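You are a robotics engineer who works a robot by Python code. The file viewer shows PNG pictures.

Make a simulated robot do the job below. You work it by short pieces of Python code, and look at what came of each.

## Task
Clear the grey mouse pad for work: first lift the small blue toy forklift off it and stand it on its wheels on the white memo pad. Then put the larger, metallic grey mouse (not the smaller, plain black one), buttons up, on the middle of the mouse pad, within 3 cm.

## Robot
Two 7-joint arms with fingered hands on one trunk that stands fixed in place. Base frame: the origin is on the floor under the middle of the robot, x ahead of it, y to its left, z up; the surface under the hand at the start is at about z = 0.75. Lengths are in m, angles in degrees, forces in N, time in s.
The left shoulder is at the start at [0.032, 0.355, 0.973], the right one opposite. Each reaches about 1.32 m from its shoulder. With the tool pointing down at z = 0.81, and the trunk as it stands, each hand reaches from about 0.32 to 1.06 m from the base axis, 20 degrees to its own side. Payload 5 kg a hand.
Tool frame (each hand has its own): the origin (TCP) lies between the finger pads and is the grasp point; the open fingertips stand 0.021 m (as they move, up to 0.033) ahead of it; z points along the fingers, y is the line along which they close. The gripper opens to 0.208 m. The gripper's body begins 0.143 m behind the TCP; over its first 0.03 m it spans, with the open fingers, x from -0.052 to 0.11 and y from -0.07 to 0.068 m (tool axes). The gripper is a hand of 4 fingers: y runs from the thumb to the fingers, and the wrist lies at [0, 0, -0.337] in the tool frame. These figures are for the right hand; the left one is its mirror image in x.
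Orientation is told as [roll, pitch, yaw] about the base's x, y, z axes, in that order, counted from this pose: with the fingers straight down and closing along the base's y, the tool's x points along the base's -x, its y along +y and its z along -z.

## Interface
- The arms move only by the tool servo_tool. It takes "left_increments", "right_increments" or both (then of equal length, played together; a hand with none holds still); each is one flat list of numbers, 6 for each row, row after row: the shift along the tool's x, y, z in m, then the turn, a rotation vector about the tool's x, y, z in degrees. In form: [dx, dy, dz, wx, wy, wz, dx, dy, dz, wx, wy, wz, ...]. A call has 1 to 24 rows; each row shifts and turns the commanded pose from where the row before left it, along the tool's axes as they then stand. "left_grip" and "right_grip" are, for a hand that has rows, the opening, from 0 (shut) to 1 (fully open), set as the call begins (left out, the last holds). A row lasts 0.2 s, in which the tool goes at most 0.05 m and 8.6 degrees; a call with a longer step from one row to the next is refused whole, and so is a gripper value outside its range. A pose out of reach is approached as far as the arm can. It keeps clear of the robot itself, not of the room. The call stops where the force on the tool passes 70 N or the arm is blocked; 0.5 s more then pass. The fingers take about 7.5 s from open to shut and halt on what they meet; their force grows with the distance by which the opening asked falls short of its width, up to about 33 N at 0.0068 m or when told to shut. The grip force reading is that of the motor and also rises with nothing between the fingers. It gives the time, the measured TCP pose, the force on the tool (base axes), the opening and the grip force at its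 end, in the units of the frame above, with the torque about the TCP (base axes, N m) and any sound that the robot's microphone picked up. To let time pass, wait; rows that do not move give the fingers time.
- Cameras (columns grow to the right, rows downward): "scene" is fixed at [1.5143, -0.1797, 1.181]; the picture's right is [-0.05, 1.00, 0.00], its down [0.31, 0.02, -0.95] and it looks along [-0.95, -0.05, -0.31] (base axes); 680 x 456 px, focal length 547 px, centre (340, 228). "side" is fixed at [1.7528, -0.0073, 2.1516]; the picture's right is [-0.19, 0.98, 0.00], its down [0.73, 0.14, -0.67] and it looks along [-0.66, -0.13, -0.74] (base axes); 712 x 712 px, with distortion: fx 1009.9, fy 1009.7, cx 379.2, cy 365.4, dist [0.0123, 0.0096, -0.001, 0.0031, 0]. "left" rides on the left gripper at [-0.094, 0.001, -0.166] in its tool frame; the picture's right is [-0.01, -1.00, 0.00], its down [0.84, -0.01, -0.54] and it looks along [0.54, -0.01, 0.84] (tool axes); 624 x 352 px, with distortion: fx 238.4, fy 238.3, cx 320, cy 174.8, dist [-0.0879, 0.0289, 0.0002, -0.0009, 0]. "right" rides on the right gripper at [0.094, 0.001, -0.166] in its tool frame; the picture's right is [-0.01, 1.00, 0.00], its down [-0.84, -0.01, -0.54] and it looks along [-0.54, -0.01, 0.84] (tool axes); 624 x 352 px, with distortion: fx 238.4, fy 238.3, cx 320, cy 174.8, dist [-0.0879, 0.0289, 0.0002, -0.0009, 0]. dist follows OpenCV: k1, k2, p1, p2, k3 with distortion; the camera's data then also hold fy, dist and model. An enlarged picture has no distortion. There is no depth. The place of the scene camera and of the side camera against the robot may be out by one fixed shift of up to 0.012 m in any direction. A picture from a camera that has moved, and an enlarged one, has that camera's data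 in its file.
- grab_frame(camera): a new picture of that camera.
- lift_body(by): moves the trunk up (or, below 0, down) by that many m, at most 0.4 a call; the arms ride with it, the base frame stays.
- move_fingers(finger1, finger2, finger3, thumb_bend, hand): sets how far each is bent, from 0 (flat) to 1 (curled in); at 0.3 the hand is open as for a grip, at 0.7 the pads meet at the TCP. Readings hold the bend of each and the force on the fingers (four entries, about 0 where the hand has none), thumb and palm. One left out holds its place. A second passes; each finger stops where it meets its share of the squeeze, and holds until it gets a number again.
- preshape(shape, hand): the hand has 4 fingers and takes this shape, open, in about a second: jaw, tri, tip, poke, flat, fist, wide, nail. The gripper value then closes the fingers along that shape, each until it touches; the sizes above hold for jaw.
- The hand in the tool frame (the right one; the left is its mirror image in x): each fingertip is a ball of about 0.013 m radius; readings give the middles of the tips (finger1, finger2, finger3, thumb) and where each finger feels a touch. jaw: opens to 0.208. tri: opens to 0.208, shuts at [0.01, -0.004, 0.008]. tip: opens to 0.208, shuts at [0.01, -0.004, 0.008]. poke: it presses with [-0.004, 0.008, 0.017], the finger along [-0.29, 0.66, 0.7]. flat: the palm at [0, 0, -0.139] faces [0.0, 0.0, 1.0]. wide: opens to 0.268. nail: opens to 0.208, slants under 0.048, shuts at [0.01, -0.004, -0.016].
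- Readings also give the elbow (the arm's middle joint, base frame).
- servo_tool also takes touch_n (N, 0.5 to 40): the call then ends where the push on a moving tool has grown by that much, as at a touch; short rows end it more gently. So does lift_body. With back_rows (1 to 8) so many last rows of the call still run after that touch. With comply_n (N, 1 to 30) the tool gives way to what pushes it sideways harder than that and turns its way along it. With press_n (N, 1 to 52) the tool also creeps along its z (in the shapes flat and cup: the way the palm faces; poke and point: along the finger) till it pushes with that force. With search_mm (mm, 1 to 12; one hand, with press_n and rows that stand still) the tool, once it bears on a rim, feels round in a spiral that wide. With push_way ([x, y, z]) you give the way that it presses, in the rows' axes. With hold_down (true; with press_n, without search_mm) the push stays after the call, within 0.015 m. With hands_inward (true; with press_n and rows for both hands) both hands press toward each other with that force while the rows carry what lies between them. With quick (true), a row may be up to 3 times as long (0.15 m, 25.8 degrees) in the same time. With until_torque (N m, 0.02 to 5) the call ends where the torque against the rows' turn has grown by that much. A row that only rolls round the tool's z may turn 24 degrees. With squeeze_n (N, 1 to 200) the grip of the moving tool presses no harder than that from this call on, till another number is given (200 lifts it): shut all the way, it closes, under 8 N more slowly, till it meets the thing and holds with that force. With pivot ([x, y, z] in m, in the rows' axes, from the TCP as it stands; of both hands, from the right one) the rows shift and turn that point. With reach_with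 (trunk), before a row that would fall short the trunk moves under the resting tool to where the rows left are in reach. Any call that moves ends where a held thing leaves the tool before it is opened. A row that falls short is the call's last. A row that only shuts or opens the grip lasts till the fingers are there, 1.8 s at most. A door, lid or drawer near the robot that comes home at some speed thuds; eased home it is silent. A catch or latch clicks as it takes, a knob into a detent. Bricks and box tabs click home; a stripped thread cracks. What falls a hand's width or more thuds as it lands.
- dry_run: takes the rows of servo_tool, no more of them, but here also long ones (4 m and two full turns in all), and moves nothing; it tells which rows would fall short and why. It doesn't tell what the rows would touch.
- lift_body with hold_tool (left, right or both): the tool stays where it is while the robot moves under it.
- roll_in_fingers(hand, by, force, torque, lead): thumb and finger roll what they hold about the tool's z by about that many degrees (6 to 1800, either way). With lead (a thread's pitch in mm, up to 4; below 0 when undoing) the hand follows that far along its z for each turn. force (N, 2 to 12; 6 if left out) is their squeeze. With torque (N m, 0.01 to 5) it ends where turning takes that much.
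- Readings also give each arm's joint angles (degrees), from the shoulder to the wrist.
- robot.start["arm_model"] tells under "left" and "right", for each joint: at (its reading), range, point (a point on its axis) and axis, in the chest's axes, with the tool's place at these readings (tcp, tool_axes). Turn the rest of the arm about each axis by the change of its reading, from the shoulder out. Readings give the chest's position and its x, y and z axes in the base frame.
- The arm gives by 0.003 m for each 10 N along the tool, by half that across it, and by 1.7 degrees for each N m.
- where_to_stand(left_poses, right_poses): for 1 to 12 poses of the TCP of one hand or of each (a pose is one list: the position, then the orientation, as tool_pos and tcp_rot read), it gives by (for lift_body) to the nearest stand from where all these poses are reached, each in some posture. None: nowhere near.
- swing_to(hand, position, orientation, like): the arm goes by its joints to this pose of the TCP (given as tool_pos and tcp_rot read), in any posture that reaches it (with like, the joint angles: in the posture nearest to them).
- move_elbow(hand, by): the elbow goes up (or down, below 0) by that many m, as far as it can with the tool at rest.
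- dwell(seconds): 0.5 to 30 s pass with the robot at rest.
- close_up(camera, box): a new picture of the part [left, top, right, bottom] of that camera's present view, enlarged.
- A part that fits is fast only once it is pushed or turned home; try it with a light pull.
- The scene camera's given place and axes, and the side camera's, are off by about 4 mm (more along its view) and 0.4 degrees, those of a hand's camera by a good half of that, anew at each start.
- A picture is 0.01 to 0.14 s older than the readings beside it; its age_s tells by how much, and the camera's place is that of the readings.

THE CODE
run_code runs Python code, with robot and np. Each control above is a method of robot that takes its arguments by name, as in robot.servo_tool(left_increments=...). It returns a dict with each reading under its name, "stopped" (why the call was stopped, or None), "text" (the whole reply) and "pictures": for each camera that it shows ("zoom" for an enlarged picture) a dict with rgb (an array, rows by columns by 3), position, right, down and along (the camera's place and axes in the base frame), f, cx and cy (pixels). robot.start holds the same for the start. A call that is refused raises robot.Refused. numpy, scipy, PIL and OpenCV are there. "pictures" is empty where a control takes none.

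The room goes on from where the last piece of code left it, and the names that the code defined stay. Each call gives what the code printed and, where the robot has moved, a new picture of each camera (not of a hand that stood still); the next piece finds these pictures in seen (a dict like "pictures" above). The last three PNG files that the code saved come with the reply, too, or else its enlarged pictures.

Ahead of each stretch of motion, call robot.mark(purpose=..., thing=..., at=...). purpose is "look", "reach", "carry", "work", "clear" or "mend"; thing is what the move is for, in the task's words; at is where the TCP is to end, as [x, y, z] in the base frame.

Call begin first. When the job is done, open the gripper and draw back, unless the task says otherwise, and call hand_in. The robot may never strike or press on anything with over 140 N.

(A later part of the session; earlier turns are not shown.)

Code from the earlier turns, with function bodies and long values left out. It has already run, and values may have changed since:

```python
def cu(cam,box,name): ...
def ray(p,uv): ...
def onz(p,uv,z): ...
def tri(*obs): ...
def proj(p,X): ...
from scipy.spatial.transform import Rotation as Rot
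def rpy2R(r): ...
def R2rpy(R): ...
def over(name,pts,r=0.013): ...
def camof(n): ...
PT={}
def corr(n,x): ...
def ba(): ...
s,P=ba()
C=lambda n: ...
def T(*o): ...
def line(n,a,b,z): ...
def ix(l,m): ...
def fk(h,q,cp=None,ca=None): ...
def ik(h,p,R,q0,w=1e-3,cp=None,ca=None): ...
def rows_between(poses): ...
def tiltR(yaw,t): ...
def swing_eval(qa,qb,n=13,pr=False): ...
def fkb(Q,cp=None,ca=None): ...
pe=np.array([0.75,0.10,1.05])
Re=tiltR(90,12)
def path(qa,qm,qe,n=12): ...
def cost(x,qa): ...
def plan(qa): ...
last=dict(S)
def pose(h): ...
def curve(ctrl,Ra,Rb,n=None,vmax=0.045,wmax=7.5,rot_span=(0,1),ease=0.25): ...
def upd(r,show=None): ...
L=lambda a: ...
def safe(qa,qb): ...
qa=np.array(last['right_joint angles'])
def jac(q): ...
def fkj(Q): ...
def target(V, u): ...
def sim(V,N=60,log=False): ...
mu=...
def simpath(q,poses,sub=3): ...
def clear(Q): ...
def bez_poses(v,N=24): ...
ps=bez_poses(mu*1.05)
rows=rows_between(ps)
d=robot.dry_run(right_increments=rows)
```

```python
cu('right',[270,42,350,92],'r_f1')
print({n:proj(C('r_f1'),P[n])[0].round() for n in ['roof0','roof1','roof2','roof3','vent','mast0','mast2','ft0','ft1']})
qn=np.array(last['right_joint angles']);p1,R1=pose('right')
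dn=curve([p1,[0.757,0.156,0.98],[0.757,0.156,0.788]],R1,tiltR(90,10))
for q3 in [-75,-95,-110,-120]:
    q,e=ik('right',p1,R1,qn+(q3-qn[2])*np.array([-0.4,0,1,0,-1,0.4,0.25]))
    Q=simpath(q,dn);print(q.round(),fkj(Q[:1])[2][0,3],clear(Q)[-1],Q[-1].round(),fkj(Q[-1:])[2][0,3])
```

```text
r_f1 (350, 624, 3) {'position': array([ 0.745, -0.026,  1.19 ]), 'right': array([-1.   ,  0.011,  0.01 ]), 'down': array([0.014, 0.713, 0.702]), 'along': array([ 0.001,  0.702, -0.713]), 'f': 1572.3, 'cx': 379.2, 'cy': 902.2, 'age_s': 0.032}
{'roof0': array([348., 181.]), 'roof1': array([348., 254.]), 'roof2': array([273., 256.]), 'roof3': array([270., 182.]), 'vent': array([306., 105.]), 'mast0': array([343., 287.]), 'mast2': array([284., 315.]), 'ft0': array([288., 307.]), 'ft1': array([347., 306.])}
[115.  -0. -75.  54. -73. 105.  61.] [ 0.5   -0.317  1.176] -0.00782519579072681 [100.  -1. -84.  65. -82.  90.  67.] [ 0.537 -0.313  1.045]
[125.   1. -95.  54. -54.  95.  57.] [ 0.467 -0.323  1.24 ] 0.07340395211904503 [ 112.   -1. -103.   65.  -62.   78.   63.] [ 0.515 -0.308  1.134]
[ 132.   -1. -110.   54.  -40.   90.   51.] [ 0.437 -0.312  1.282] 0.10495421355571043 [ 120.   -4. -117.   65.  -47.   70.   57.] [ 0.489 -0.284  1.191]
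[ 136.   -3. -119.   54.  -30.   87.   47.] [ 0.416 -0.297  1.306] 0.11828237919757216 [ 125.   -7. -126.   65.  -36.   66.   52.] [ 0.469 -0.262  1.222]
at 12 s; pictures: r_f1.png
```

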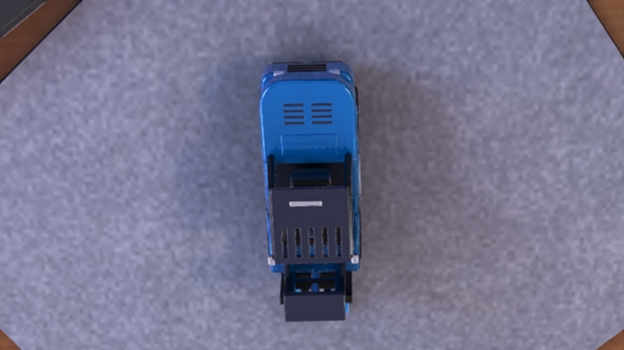

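```python
for n,uv in dict(roof0=(348,187),roof1=(349,261),roof2=(274,263),roof3=(272,188),vent=(308,113),mast2=(285,321)).items(): PT[n].append(('r_f1',uv))
s,P=ba();X=s.x;print(s.cost,{n:P[n].round(4) for n in ['roof0','roof2','vent','wh0','wh1','ft0','memob']})
Rg=tiltR(90,10);off=np.array([0.029,0,0.008])
pinch=np.array([0.757,0.1285,0.773]);pg=pinch-Rg@off;print(pg)
robot.mark(purpose='reach',thing='small blue toy forklift',at=L(pg))
r=upd(robot.move_elbow(hand='right',by=0.08),['right'])
p1,R1=pose('right')
dn=curve([p1,[pg[0],pg[1],0.97],pg+[0,0,0.045]],R1,Rg,ease=0.3)
Q=simpath(last['right_joint angles'],dn);print(clear(Q))
if clear(Q).min()>0.05:
    r=upd(robot.servo_tool(right_increments=rows_between(dn),right_grip=0.22),['right'])
    cu('right',[240,50,390,150],'r_f2');cu('scene',[490,250,640,370],'sc_f2')
    print({n:proj(C('r_f2'),P[n])[0].round() for n in ['roof0','roof1','roof2','roof3','vent','mast0','mast2','ft0','ft1']})
```

```text
14.217313279116285 {'roof0': array([0.747, 0.121, 0.788]), 'roof2': array([0.766, 0.14 , 0.788]), 'vent': array([0.757, 0.109, 0.773]), 'wh0': array([0.769, 0.113, 0.757]), 'wh1': array([0.769, 0.145, 0.758]), 'ft0': array([0.765, 0.168, 0.754]), 'memob': array([ 0.633, -0.623,  0.75 ])}
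[0.757 0.156 0.786]
right t 13.4 stopped None {'tool_pos': [0.7458, 0.1003, 1.0484], 'tcp_rot': [0.2, -12.0, 90.3], 'force': [-0.4, 0.1, 0.5], 'wrist_torque': [-0.07, -0.07, -0.04], 'opening': 0.0525, 'finger_force': 0.0, 'shape': 'jaw', 'bend': [0.6, 0.6, 0.6, 0.6], 'finger forces': [0.1, 0.0, 0.1, 0.0, 0.0, 0.0], 'fingertips': [[0.0293, 0.0375, 0.0081], [-0.0287, 0.0382, 0.0074], [-0.029, -0.0381, 0.0078], [0.0296, -0.0387, 0.0084]], 'joint angles': [127.8, 0.1, -101.7, 53.8, -47.8, 92.3, 54.3], 'elbow': [0.4524, -0.3188, 1.2562]}
[0.187 0.183 0.173 0.159 0.145 0.131 0.119 0.114]
right t 15.3 stopped None {'tool_pos': [0.7611, 0.1545, 0.833], 'tcp_rot': [-0.2, -10.1, 90.0], 'force': [0.1, -0.3, 1.3], 'wrist_torque': [0.01, 0.1, 0.0], 'opening': 0.0452, 'finger_force': 0.1, 'shape': 'jaw', 'bend': [0.61, 0.61, 0.61, 0.61], 'finger forces': [0.0, 0.0, 0.0, 0.0, 0.0, 0.0], 'fingertips': [[0.0284, 0.0356, 0.0092], [-0.0291, 0.035, 0.0098], [-0.0288, -0.0353, 0.008], [0.0292, -0.0359, 0.0088]], 'joint angles': [117.7, -2.6, -107.7, 62.5, -54.3, 77.4, 59.4], 'elbow': [0.4954, -0.2965, 1.1784]}
r_f2 (350, 624, 3) {'position': array([0.757, 0.032, 0.981]), 'right': array([-1.   ,  0.015,  0.   ]), 'down': array([0.011, 0.735, 0.678]), 'along': array([ 0.01 ,  0.678, -0.735]), 'f': 802.6, 'cx': 329.1, 'cy': 433.8, 'age_s': 0.053}
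sc_f2 (456, 680, 3) {'position': array([ 1.514, -0.18 ,  1.181]), 'right': array([-0.049,  0.999,  0.   ]), 'down': array([ 0.305,  0.015, -0.952]), 'along': array([-0.951, -0.047, -0.306]), 'f': 2077.9, 'cx': -515.0, 'cy': -83.6, 'age_s': 0.029}
{'roof0': array([367., 176.]), 'roof1': array([365., 241.]), 'roof2': array([293., 242.]), 'roof3': array([291., 176.]), 'vent': array([327., 102.]), 'mast0': array([359., 269.]), 'mast2': array([302., 292.]), 'ft0': array([304., 268.]), 'ft1': array([357., 267.])}
at 15 s; pictures: scene, right, side, r_f2.png, sc_f2.png
```

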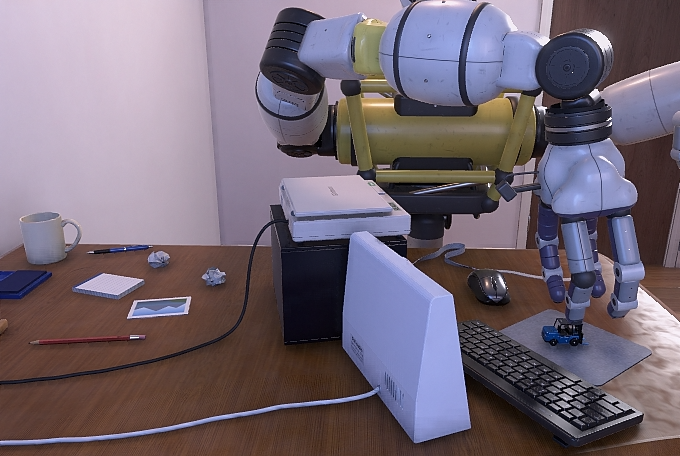

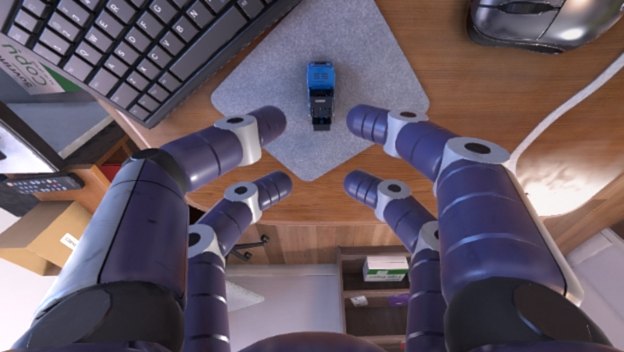

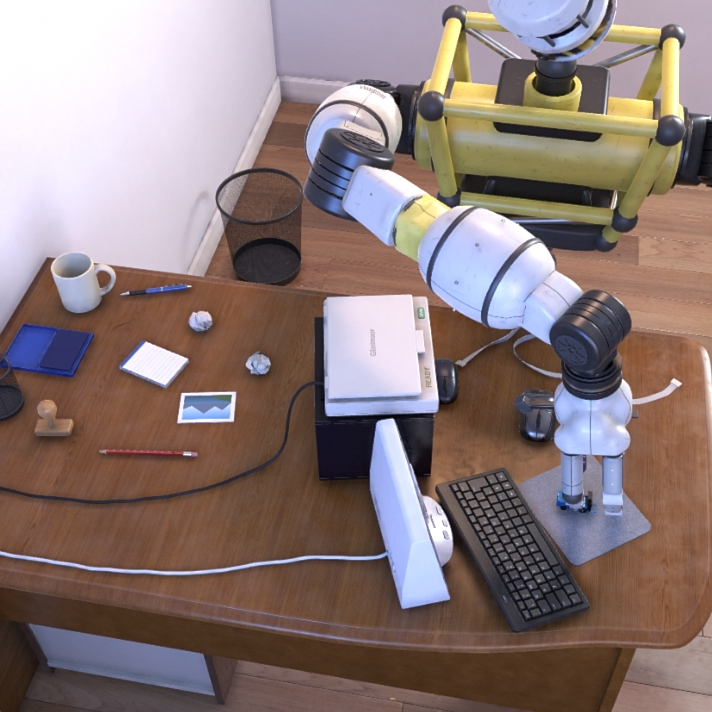

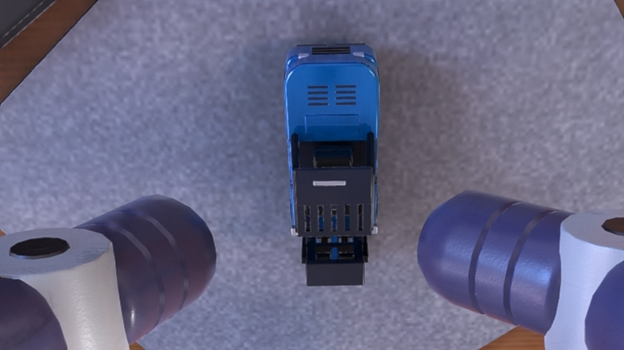

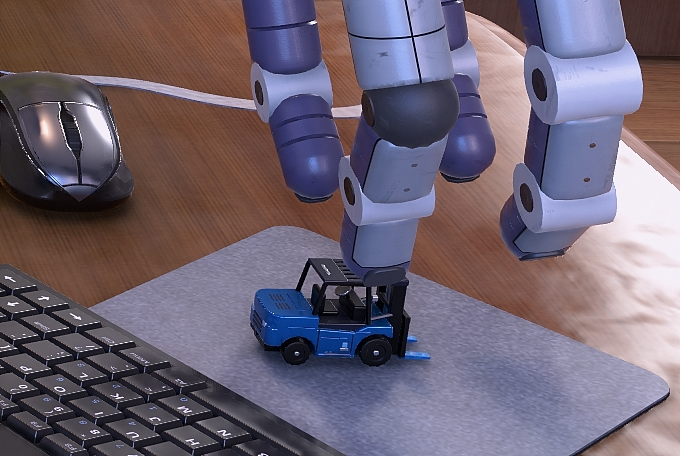

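```python
pinch=np.array([0.756,0.1275,0.7725]);pg=pinch-Rg@off
p1,R1=pose('right')
robot.mark(purpose='reach',thing='small blue toy forklift',at=L(pg))
dn=curve([p1,pg+[0,0,0.03],pg],R1,Rg,n=5)
r=upd(robot.servo_tool(right_increments=rows_between(dn)),['right'])
p1,R1=pose('right');print(p1+R1@off)
if not r['stopped'] and np.linalg.norm(p1-pg)<0.003:
    r=upd(robot.servo_tool(right_increments=[0.]*12,right_grip=0.0,squeeze_n=9),['right']);print(r['text'])
cu('right',[240,70,390,170],'r_f3');cu('scene',[510,280,620,360],'sc_f3');cu('left',[450,0,570,70],'l_f3')
```

```text
right t 16.7 stopped None {'tool_pos': [0.7545, 0.1533, 0.7856], 'tcp_rot': [-0.2, -10.1, 90.0], 'force': [-0.9, 0.3, 0.9], 'wrist_torque': [0.02, 0.03, 0.03], 'opening': 0.0452, 'finger_force': 0.1, 'shape': 'jaw', 'bend': [0.61, 0.61, 0.61, 0.61], 'finger forces': [0.0, 0.0, 0.0, 0.0, 0.1, 0.1], 'fingertips': [[0.0284, 0.0356, 0.0092], [-0.0291, 0.035, 0.0098], [-0.0288, -0.0353, 0.008], [0.0291, -0.0359, 0.0074]], 'joint angles': [115.6, -1.9, -109.0, 66.0, -56.2, 73.8, 61.1], 'elbow': [0.5053, -0.3022, 1.1584]}
[0.755 0.126 0.773]
right t 18.9 stopped None {'tool_pos': [0.7543, 0.1534, 0.7859], 'tcp_rot': [-0.2, -10.1, 90.0], 'force': [-0.1, 0.5, 0.3], 'mean force': [-0.05, 0.09, 0.18], 'wrist_torque': [-0.01, 0.0, 0.0], 'opening': 0.0144, 'finger_force': 8.6, 'shape': 'jaw', 'bend': [0.67, 0.71, 0.71, 0.65], 'finger forces': [7.2, 0.0, 0.0, 0.1, 7.1, 0.0], 'fingertips': [[0.0292, 0.0194, 0.0081], [-0.0291, 0.0103, 0.0082], [-0.0288, -0.0105, 0.0072], [0.0288, -0.024, 0.0081]], 'touch': [[0.0296, 0.0104, 0.0098], None, None, [0.0302, -0.0142, 0.0104]], 'joint angles': [115.6, -1.9, -109.0, 66.0, -56.2, 73.8, 61.1], 'elbow': [0.5053, -0.3022, 1.1584]}
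time: 18.9
left_tool_pos: [0.6456, 0.4211, 1.0]
left_tcp_rot: [0.0, 0.0, 0.3]
left_force: [-0.1, -0.5, 0.2]
left_mean force: [0.24, 0.07, 0.07]
left_wrist_torque: [0.03, 0.0, -0.02]
left_opening: 0.108
left_finger_force: 0.0
left_shape: jaw
left_bend: [0.49, 0.49, 0.49, 0.49]
left_finger forces: [0.1, 0.0, 0.0, 0.0, 0.1, 0.1]
left_fingertips: [[-0.0294, 0.0663, 0.0081], [0.0287, 0.0663, 0.0082], [0.0293, -0.0668, 0.0086], [-0.0287, -0.0663, 0.0091]]
left_joint angles: [130.8, 50.2, -100.2, 95.2, -63.8, 106.7, -43.0]
left_elbow: [0.3144, 0.7265, 1.1832]
right_tool_pos: [0.7543, 0.1534, 0.7859]
right_tcp_rot: [-0.2, -10.1, 90.0]
right_force: [-0.1, 0.5, 0.3]
right_mean force: [-0.05, 0.09, 0.18]
right_wrist_torque: [-0.01, 0.0, 0.0]
right_opening: 0.0144
right_finger_force: 8.6
right_shape: jaw
right_bend: [0.67, 0.71, 0.71, 0.65]
right_finger forces: [7.2, 0.0, 0.0, 0.1, 7.1, 0.0]
right_fingertips: [[0.0292, 0.0194, 0.0081], [-0.0291, 0.0103, 0.0082], [-0.0288, -0.0105, 0.0072], [0.0288, -0.024, 0.0081]]
right_touch: [[0.0296, 0.0104, 0.0098], -, -, [0.0302, -0.0142, 0.0104]]
right_joint angles: [115.6, -1.9, -109.0, 66.0, -56.2, 73.8, 61.1]
right_elbow: [0.5053, -0.3022, 1.1584]
right joints allow a turn about the tool's z of: [120.0, -240.0]
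trunk travel left (down, up): [-0.352, 0.269]
chest position: [0.0128, -0.0005, 0.9732]
chest axes: [[0.9989, 0.0, -0.0476], [0.0, 1.0, 0.0], [0.0476, 0.0, 0.9989]]
r_f3 (350, 624, 3) {'position': array([0.752, 0.033, 0.932]), 'right': array([-1.   ,  0.017, -0.001]), 'down': array([0.011, 0.735, 0.678]), 'along': array([ 0.012,  0.678, -0.735]), 'f': 812.9, 'cx': 329.3, 'cy': 366.4, 'age_s': 0.046}
sc_f3 (456, 680, 3) {'position': array([ 1.514, -0.18 ,  1.181]), 'right': array([-0.049,  0.999,  0.   ]), 'down': array([ 0.305,  0.015, -0.952]), 'along': array([-0.951, -0.047, -0.306]), 'f': 3116.9, 'cx': -942.5, 'cy': -296.4, 'age_s': 0.055}
l_f3 (350, 624, 3) {'position': array([0.74 , 0.423, 1.166]), 'right': array([ 0.019, -1.   ,  0.002]), 'down': array([-0.842, -0.015,  0.539]), 'along': array([-0.539, -0.012, -0.842]), 'f': 1065.1, 'cx': -591.5, 'cy': 838.2, 'age_s': 0.042}
at 19 s; pictures: scene, right, side, r_f3.png, sc_f3.png, l_f3.png
```

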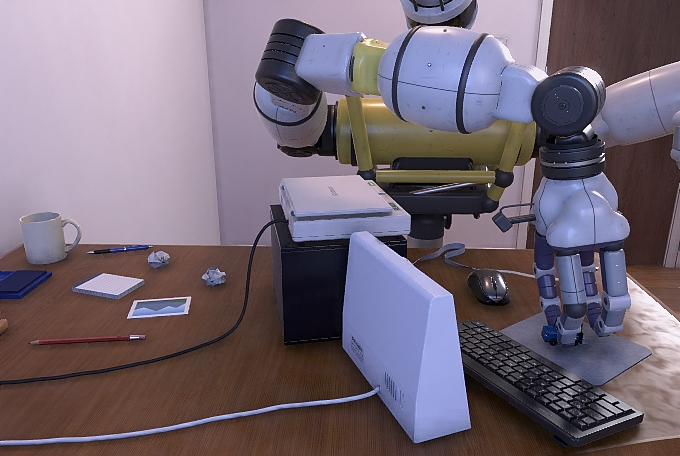

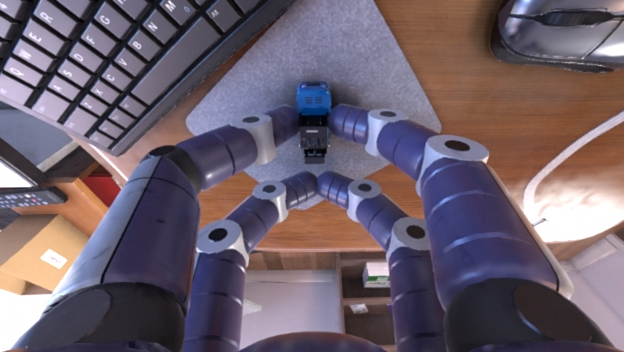

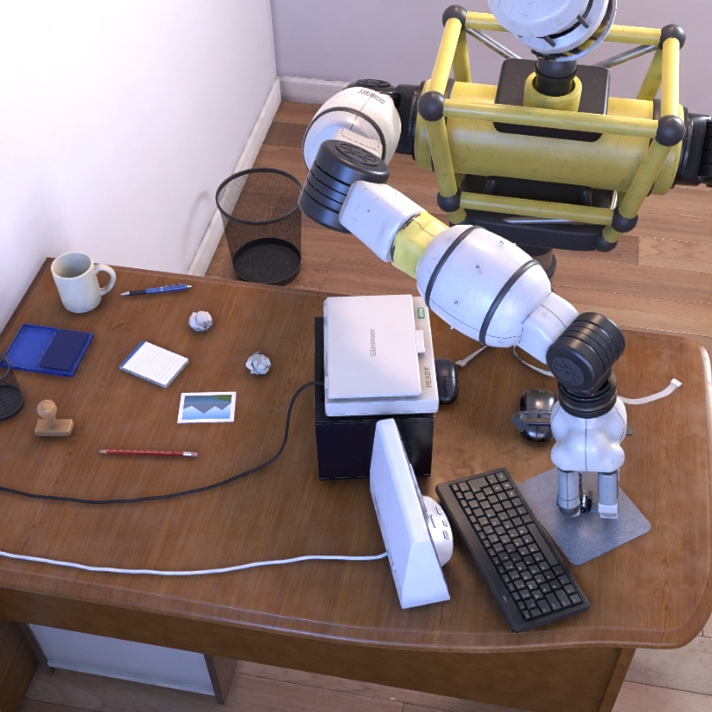

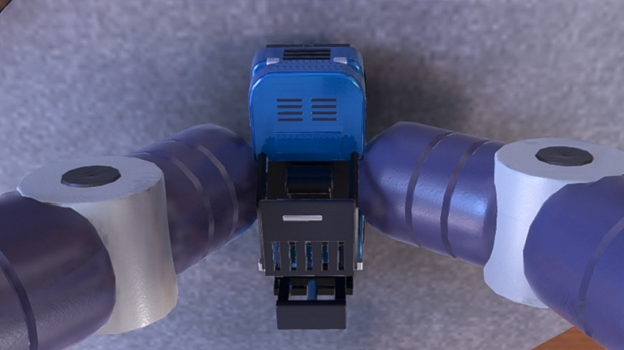

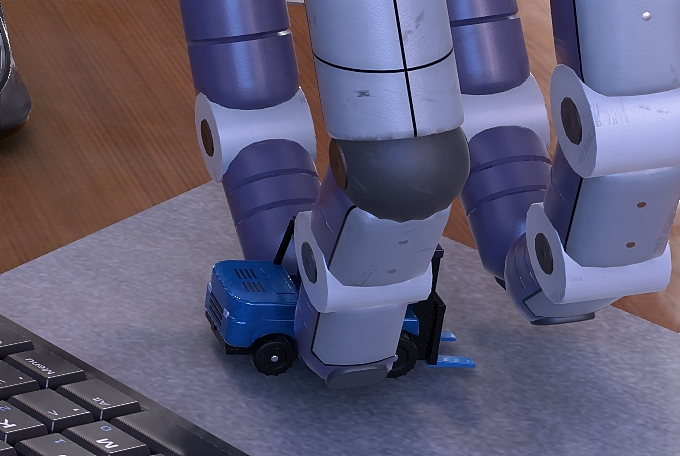

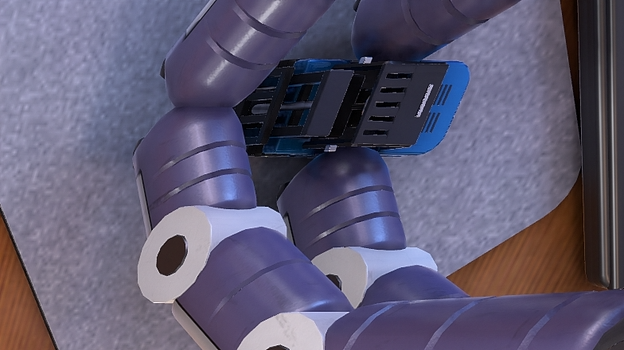

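```python
pG,RG=pose('right')
memo=np.mean([P['memo%d'%i] for i in range(4)],0);print(memo)
robot.mark(purpose='carry',thing='small blue toy forklift',at=[0.59,-0.638,0.794])
up=curve([pG,pG+[0,0,0.06],pG+[-0.003,-0.003,0.11]],RG,RG,n=6,ease=0.4)
r=upd(robot.servo_tool(right_increments=rows_between(up)),['right'])
cu('right',[240,70,390,170],'r_f4');cu('scene',[510,205,640,300],'sc_f4');
```

```text
[ 0.583 -0.662  0.76 ]
right t 20.7 stopped None {'tool_pos': [0.7525, 0.1521, 0.897], 'tcp_rot': [-0.2, -10.1, 90.0], 'force': [-0.7, -0.3, -0.6], 'wrist_torque': [-0.03, -0.05, -0.01], 'opening': 0.0144, 'finger_force': 9.2, 'shape': 'jaw', 'bend': [0.67, 0.71, 0.71, 0.65], 'finger forces': [7.5, 0.1, 0.0, 0.0, 7.3, 0.1], 'fingertips': [[0.0292, 0.0194, 0.0081], [-0.0291, 0.0103, 0.0082], [-0.0288, -0.0105, 0.0072], [0.0288, -0.024, 0.0081]], 'touch': [[0.0297, 0.0095, 0.0104], None, None, [0.0301, -0.0142, 0.0097]], 'joint angles': [120.9, -2.9, -105.8, 60.0, -52.2, 81.8, 58.7], 'elbow': [0.4833, -0.2932, 1.2051]}
r_f4 (350, 624, 3) {'position': array([0.751, 0.03 , 1.043]), 'right': array([-1.   ,  0.013, -0.001]), 'down': array([0.009, 0.735, 0.678]), 'along': array([ 0.01 ,  0.678, -0.735]), 'f': 812.9, 'cx': 329.3, 'cy': 366.4, 'age_s': 0.034}
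sc_f4 (456, 680, 3) {'position': array([ 1.514, -0.18 ,  1.181]), 'right': array([-0.049,  0.999,  0.   ]), 'down': array([ 0.305,  0.015, -0.952]), 'along': array([-0.951, -0.047, -0.306]), 'f': 2624.7, 'cx': -788.0, 'cy': 110.4, 'age_s': 0.043}
at 21 s; pictures: scene, right, side, r_f4.png, sc_f4.png
```

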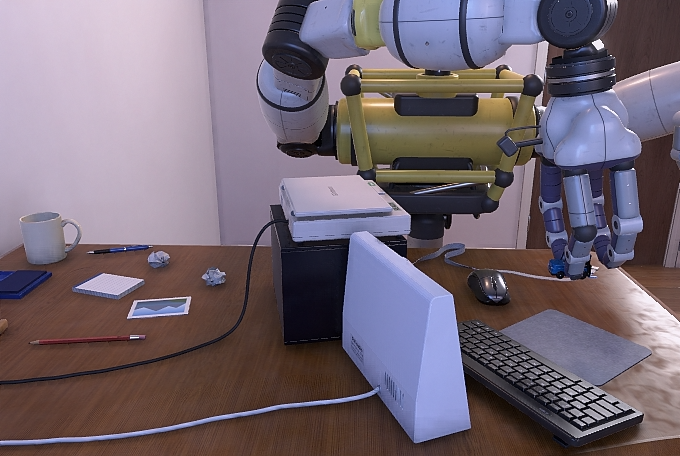

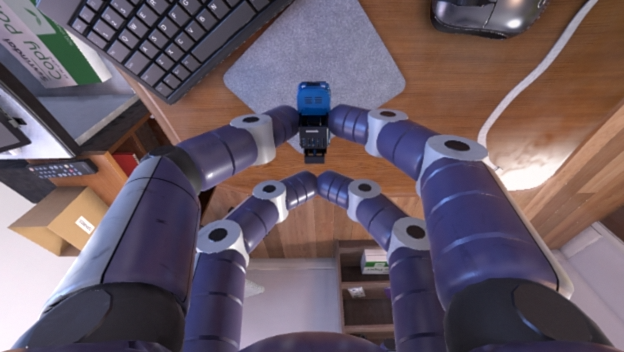

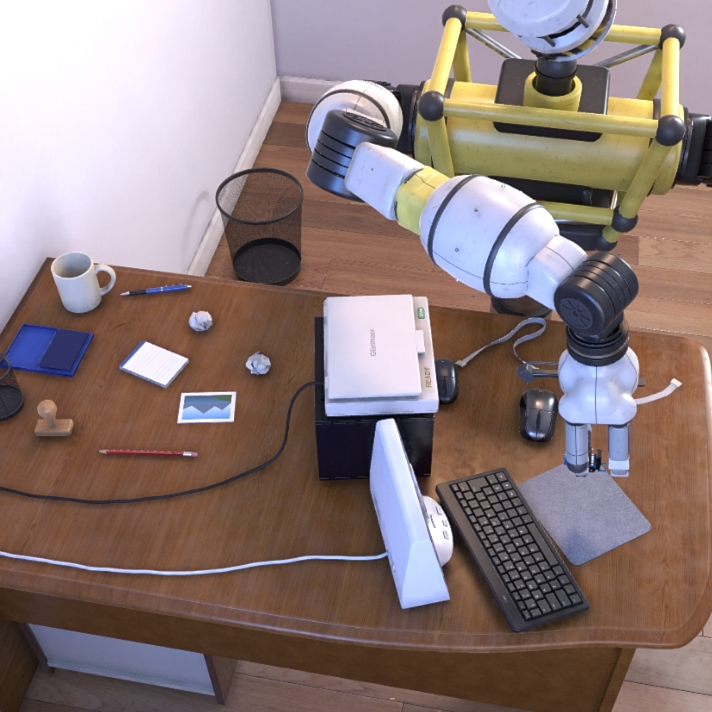

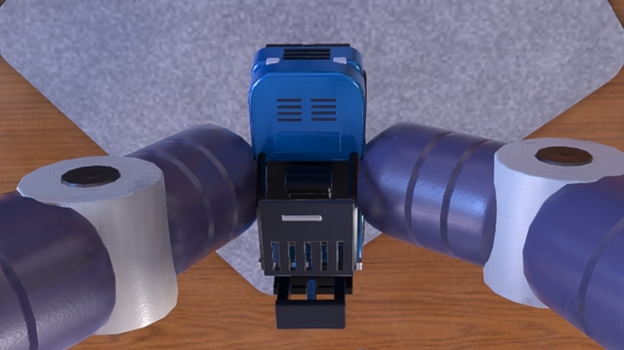

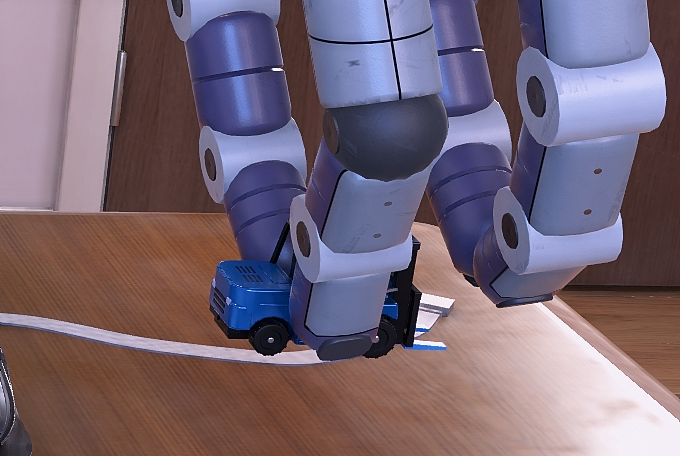

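```python
fc=np.array([0.7565,0.131,0.752]);fc_t=RG.T@(fc-pG)
Rz=lambda a:Rot.from_euler('z',a,degrees=True).as_matrix()
ax=P['memo1']+P['memo2']-P['memo0']-P['memo3'];ang=np.degrees(np.arctan2(ax[1],ax[0]))-90;print(ang)
Rp=Rz(ang)@RG;pp=np.array([0.584,-0.661,0.7595])-Rp@fc_t;print(pp)
p1,R1=pose('right')
car=curve([p1,[0.735,0.10,1.045],[0.67,-0.25,1.05],[pp[0]+0.005,pp[1]+0.02,1.04],pp+[0,0,0.04]],R1,Rp,vmax=0.048,ease=0.15)
print(len(car))
Q=simpath(last['right_joint angles'],car);pts=fkj(Q)[2]
for (p,R),q,e,c in zip(car,Q,pts,clear(Q)): print(p,(p+R@fc_t)[2].round(3),q.round(),e[3],c.round(3))
print('mug',T(('sc_wall',(105,307)),('si_wall',(155,570))),'cup',onz(C('side'),(0,402),0.75))
```

```text
-16.383523285126458
[ 0.588 -0.639  0.793]
25
[0.752 0.152 0.897] 0.863 [ 121.   -3. -106.   60.  -52.   82.   59.] [ 0.485 -0.294  1.203] 0.137
[0.751 0.148 0.908] 0.874 [ 122.   -2. -105.   60.  -52.   82.   59.] [ 0.482 -0.298  1.21 ] 0.143
[0.748 0.138 0.93 ] 0.896 [ 123.   -2. -105.   61.  -51.   84.   59.] [ 0.476 -0.306  1.221] 0.153
[0.743 0.118 0.962] 0.928 [ 125.    0. -104.   61.  -50.   86.   60.] [ 0.469 -0.323  1.237] 0.167
[0.735 0.086 0.996] 0.962 [ 127.    3. -104.   64.  -50.   87.   60.] [ 0.458 -0.35   1.255] 0.182
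[0.727 0.048 1.021] 0.987 [ 129.    7. -103.   67.  -49.   89.   61.] [ 0.448 -0.386  1.269] 0.197
[0.718 0.004 1.037] 1.003 [ 131.   12. -103.   71.  -49.   90.   61.] [ 0.436 -0.426  1.278] 0.211
[ 0.709 -0.041  1.046] 1.012 [ 132.   17. -104.   75.  -49.   90.   61.] [ 0.423 -0.468  1.282] 0.225
[ 0.7   -0.088  1.048] 1.014 [ 133.   22. -104.   79.  -49.   90.   61.] [ 0.409 -0.51   1.282] 0.24
[ 0.691 -0.134  1.048] 1.014 [ 134.   26. -105.   83.  -49.   91.   61.] [ 0.393 -0.55   1.278] 0.255
[ 0.683 -0.181  1.048] 1.014 [ 135.   31. -105.   86.  -50.   92.   60.] [ 0.375 -0.588  1.272] 0.27
[ 0.674 -0.227  1.048] 1.014 [ 136.   36. -106.   88.  -51.   93.   60.] [ 0.356 -0.623  1.264] 0.284
[ 0.664 -0.273  1.048] 1.014 [ 137.   40. -106.   90.  -51.   94.   58.] [ 0.336 -0.656  1.254] 0.298
[ 0.655 -0.32   1.047] 1.014 [ 138.   44. -107.   92.  -52.   96.   57.] [ 0.315 -0.686  1.242] 0.307
[ 0.646 -0.366  1.047] 1.013 [ 139.   48. -108.   93.  -53.   98.   55.] [ 0.293 -0.713  1.229] 0.319
[ 0.636 -0.412  1.046] 1.012 [ 140.   52. -108.   94.  -54.  100.   53.] [ 0.272 -0.738  1.214] 0.332
[ 0.627 -0.458  1.043] 1.01 [ 141.   56. -109.   94.  -56.  102.   51.] [ 0.25  -0.759  1.198] 0.342
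[ 0.617 -0.504  1.034] 1.0 [ 142.   60. -110.   94.  -57.  104.   49.] [ 0.23  -0.78   1.179] 0.35
[ 0.608 -0.546  1.015] 0.981 [ 142.   64. -110.   95.  -60.  105.   47.] [ 0.209 -0.799  1.156] 0.357
[ 0.601 -0.582  0.986] 0.952 [ 141.   68. -112.   96.  -62.  105.   45.] [ 0.19  -0.816  1.13 ] 0.362
[ 0.595 -0.608  0.947] 0.913 [ 140.   72. -113.   98.  -65.  104.   43.] [ 0.173 -0.829  1.104] 0.362
[ 0.591 -0.626  0.904] 0.87 [ 139.   75. -114.  100.  -67.  101.   42.] [ 0.158 -0.839  1.08 ] 0.346
[ 0.589 -0.634  0.868] 0.834 [ 137.   77. -115.  102.  -69.   99.   42.] [ 0.148 -0.845  1.063] 0.331
[ 0.588 -0.638  0.844] 0.81 [ 136.   78. -116.  103.  -71.   97.   42.] [ 0.142 -0.848  1.053] 0.32
[ 0.588 -0.639  0.833] 0.8 [ 136.   79. -117.  104.  -71.   97.   42.] [ 0.14  -0.85   1.049] 0.316
mug (array([ 0.443, -0.862,  0.847]), array([0., 0.])) cup [ 0.721 -0.91   0.75 ]
at 21 s; pictures: none, as the robot has not moved
```

```python
rows=rows_between(car);d=robot.dry_run(right_increments=rows);print(d['text'])
if d['text'].startswith('every'):
    robot.mark(purpose='carry',thing='small blue toy forklift',at=L(pp))
    r=upd(robot.servo_tool(right_increments=rows),['right'])
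    cu('right',[225,50,405,160],'r_f5');cu('scene',[55,235,165,309],'sc_f5');cu('side',[95,295,215,415],'si_f5')
    print({n:proj(C('r_f5'),P[n])[0].round() for n in ['memo0','memo1','memo2','memo3']})
```

```text
every row is in reach
right fingertips at the last pose, as now bent (base frame): [[0.56, -0.659, 0.82], [0.586, -0.607, 0.83], [0.606, -0.613, 0.831], [0.602, -0.672, 0.82]]
right t 25.9 stopped None {'tool_pos': [0.5863, -0.6398, 0.8311], 'tcp_rot': [0.0, -9.9, 73.9], 'force': [1.1, 0.0, -1.0], 'wrist_torque': [0.07, -0.01, 0.02], 'opening': 0.0144, 'finger_force': 9.4, 'shape': 'jaw', 'bend': [0.67, 0.71, 0.71, 0.65], 'finger forces': [7.5, 0.1, 0.0, 0.0, 7.4, 0.0], 'fingertips': [[0.0292, 0.0194, 0.0081], [-0.0291, 0.0103, 0.0082], [-0.0288, -0.0105, 0.0072], [0.0288, -0.024, 0.0081]], 'touch': [[0.0303, 0.0098, 0.0098], None, None, [0.03, -0.0147, 0.0102]], 'joint angles': [134.7, 79.0, -115.5, 103.7, -71.2, 97.0, 41.9], 'elbow': [0.1385, -0.8467, 1.0507]}
r_f5 (350, 624, 3) {'position': array([ 0.55 , -0.756,  0.98 ]), 'right': array([-0.956,  0.292,  0.002]), 'down': array([0.216, 0.704, 0.677]), 'along': array([ 0.196,  0.648, -0.736]), 'f': 729.3, 'cx': 327.7, 'cy': 395.5, 'age_s': 0.048}
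sc_f5 (456, 680, 3) {'position': array([ 1.514, -0.18 ,  1.181]), 'right': array([-0.049,  0.999,  0.   ]), 'down': array([ 0.305,  0.015, -0.952]), 'along': array([-0.951, -0.047, -0.306]), 'f': 3369.6, 'cx': 1757.3, 'cy': -43.1, 'age_s': 0.057}
si_f5 (712, 712, 3) {'position': array([ 1.753, -0.007,  2.152]), 'right': array([-0.188,  0.982,  0.   ]), 'down': array([ 0.727,  0.139, -0.672]), 'along': array([-0.66 , -0.126, -0.741]), 'f': 5973.9, 'cx': 1684.2, 'cy': 417.0, 'age_s': 0.052}
{'memo0': array([442., -36.]), 'memo1': array([413., 292.]), 'memo2': array([208., 292.]), 'memo3': array([162., -37.])}
at 26 s; pictures: scene, right, side, r_f5.png, sc_f5.png, si_f5.png
```

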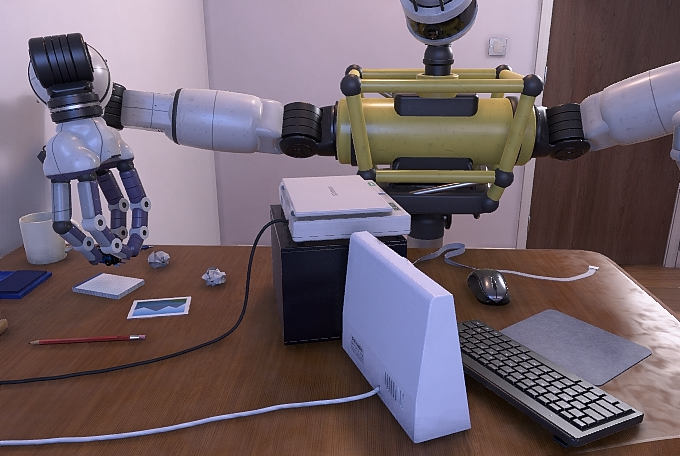

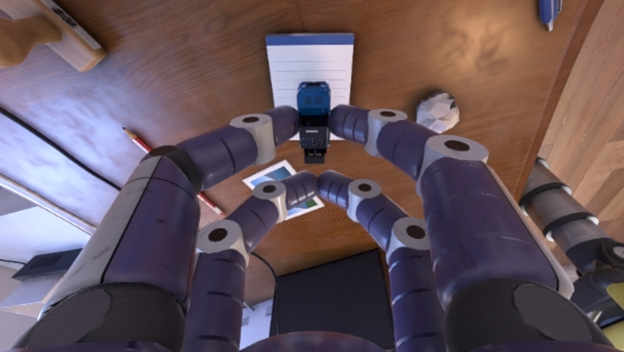

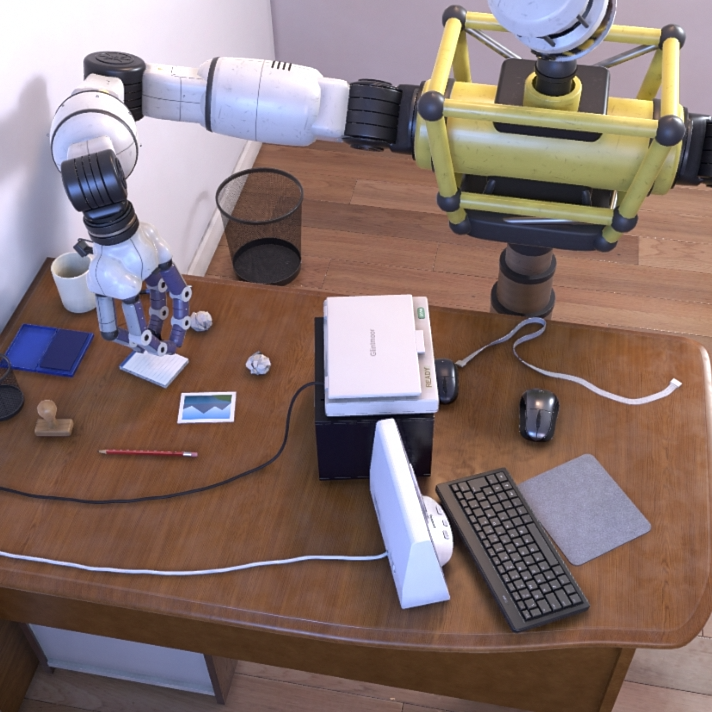

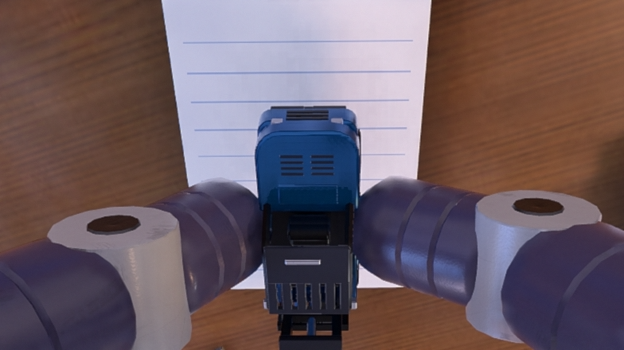

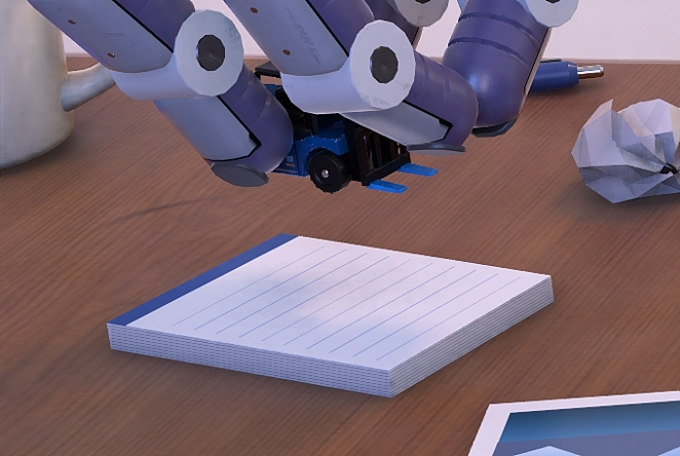

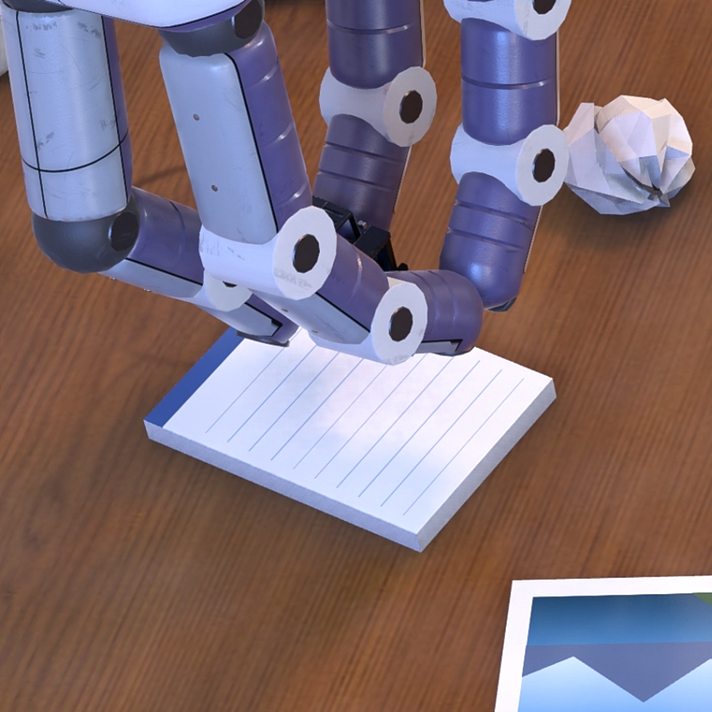

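```python
p1,R1=pose('right')
robot.mark(purpose='carry',thing='small blue toy forklift',at=L(pp))
xy=np.array([0.5885,-0.640])
zs=[0.820,0.808,0.800,0.797,0.795,0.7935,0.792,0.7905]
ps=[(p1,R1)]+[(np.r_[p1[:2]+(xy-p1[:2])*min(1,(i+1)/2),z],R1) for i,z in enumerate(zs)]
r=upd(robot.servo_tool(right_increments=rows_between(ps),touch_n=2.5),['right'])
cu('right',[225,50,405,160],'r_f6');cu('scene',[65,250,155,310],'sc_f6');
```

```text
right t 28.6 stopped None {'tool_pos': [0.5901, -0.6395, 0.7916], 'tcp_rot': [-0.4, -10.1, 73.4], 'force': [-0.5, 0.4, -0.2], 'wrist_torque': [-0.01, 0.03, 0.03], 'opening': 0.0144, 'finger_force': 9.2, 'shape': 'jaw', 'bend': [0.67, 0.71, 0.71, 0.65], 'finger forces': [7.6, 0.0, 0.1, 0.0, 7.6, 0.0], 'fingertips': [[0.0292, 0.0194, 0.0081], [-0.0291, 0.0103, 0.0082], [-0.0288, -0.0105, 0.0072], [0.0288, -0.024, 0.0081]], 'touch': [[0.0295, 0.0101, 0.0098], None, None, [0.0302, -0.014, 0.0097]], 'joint angles': [133.8, 80.0, -118.8, 105.2, -73.1, 92.8, 41.7], 'elbow': [0.1348, -0.8508, 1.0381]}
r_f6 (350, 624, 3) {'position': array([ 0.553, -0.755,  0.938]), 'right': array([-0.954,  0.3  , -0.005]), 'down': array([0.218, 0.704, 0.676]), 'along': array([ 0.207,  0.644, -0.737]), 'f': 729.3, 'cx': 327.7, 'cy': 395.5, 'age_s': 0.039}
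sc_f6 (456, 680, 3) {'position': array([ 1.514, -0.18 ,  1.181]), 'right': array([-0.049,  0.999,  0.   ]), 'down': array([ 0.305,  0.015, -0.952]), 'along': array([-0.951, -0.047, -0.306]), 'f': 4131.5, 'cx': 2077.8, 'cy': -164.9, 'age_s': 0.047}
at 29 s; pictures: scene, right, side, r_f6.png, sc_f6.png
```

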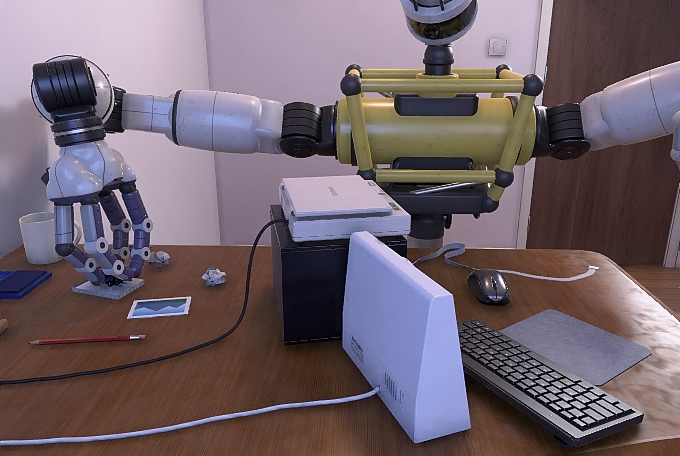

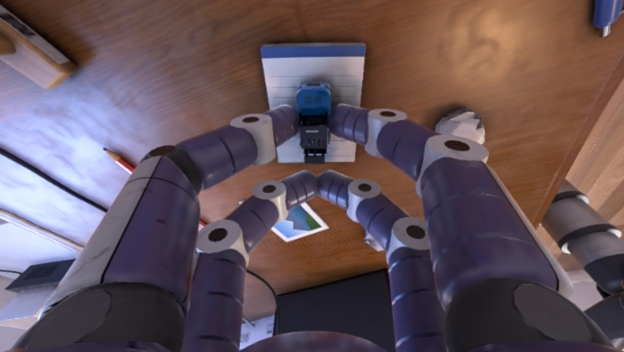

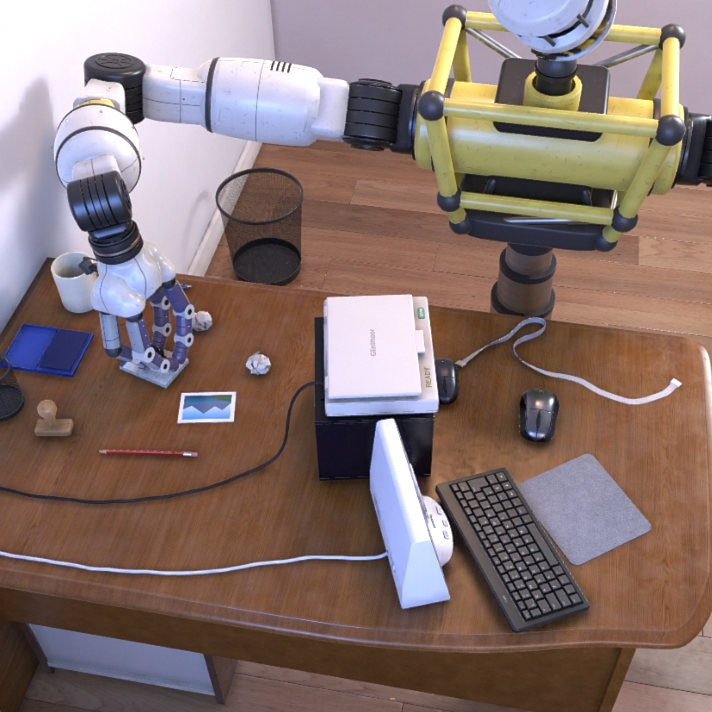

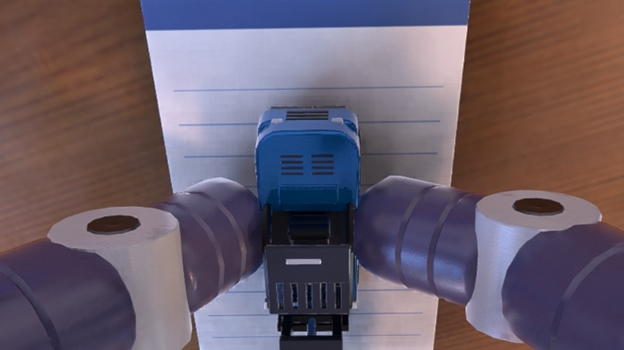

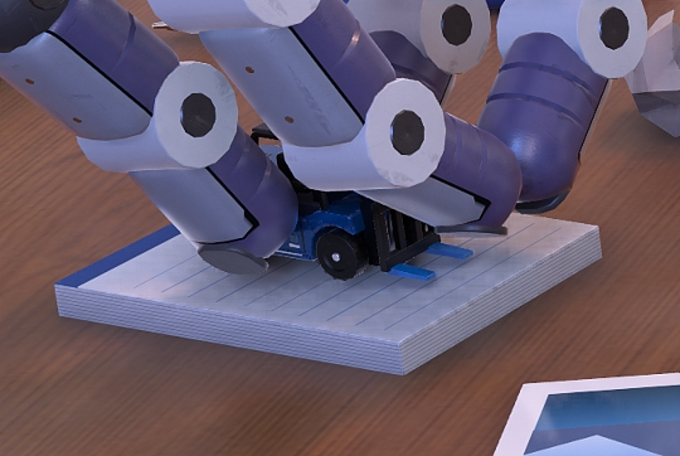

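```python
p1,R1=pose('right')
w=p1+R1@RG.T@(P['wh1']-pG);print(w,proj(C('sc_f6'),w),proj(C('sc_f3'),P['wh0']))
robot.mark(purpose='carry',thing='small blue toy forklift',at=L(p1-[0,0,0.002]))
ps=[(p1-[0,0,0.001*i],R1) for i in range(5)]
r=upd(robot.servo_tool(right_increments=rows_between(ps),touch_n=2.0),['right'])
cu('right',[225,50,405,160],'r_f7');cu('scene',[65,250,155,310],'sc_f7');
```

```text
[ 0.602 -0.652  0.764] [[335.445 270.81 ]] [[275.457 359.522]]
right t 29.9 stopped stopped in row 3 (right hand): the force on the tool changed by as much as was asked; the commanded pose now lies on the row's line, as far along as the tool got {'tool_pos': [0.5897, -0.6391, 0.7913], 'tcp_rot': [-0.4, -10.0, 73.4], 'force': [-0.1, -0.3, 0.9], 'wrist_torque': [-0.04, 0.0, -0.02], 'opening': 0.0145, 'finger_force': 9.3, 'shape': 'jaw', 'bend': [0.67, 0.71, 0.71, 0.65], 'finger forces': [8.1, 0.0, 0.0, 0.0, 8.0, 0.1], 'fingertips': [[0.0292, 0.0194, 0.0081], [-0.0291, 0.0103, 0.0082], [-0.0288, -0.0105, 0.0072], [0.0288, -0.024, 0.0081]], 'touch': [[0.0303, 0.0099, 0.0099], None, None, [0.0296, -0.0141, 0.0096]], 'joint angles': [133.7, 80.1, -118.7, 105.4, -73.2, 92.8, 41.8], 'elbow': [0.1341, -0.8531, 1.0376]}
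r_f7 (350, 624, 3) {'position': array([ 0.553, -0.755,  0.938]), 'right': array([-0.954,  0.3  , -0.005]), 'down': array([0.218, 0.704, 0.676]), 'along': array([ 0.207,  0.643, -0.737]), 'f': 729.3, 'cx': 327.7, 'cy': 395.5, 'age_s': 0.045}
sc_f7 (456, 680, 3) {'position': array([ 1.514, -0.18 ,  1.181]), 'right': array([-0.049,  0.999,  0.   ]), 'down': array([ 0.305,  0.015, -0.952]), 'along': array([-0.951, -0.047, -0.306]), 'f': 4131.5, 'cx': 2077.8, 'cy': -164.9, 'age_s': 0.054}
at 30 s; pictures: scene, side, r_f7.png, sc_f7.png
```

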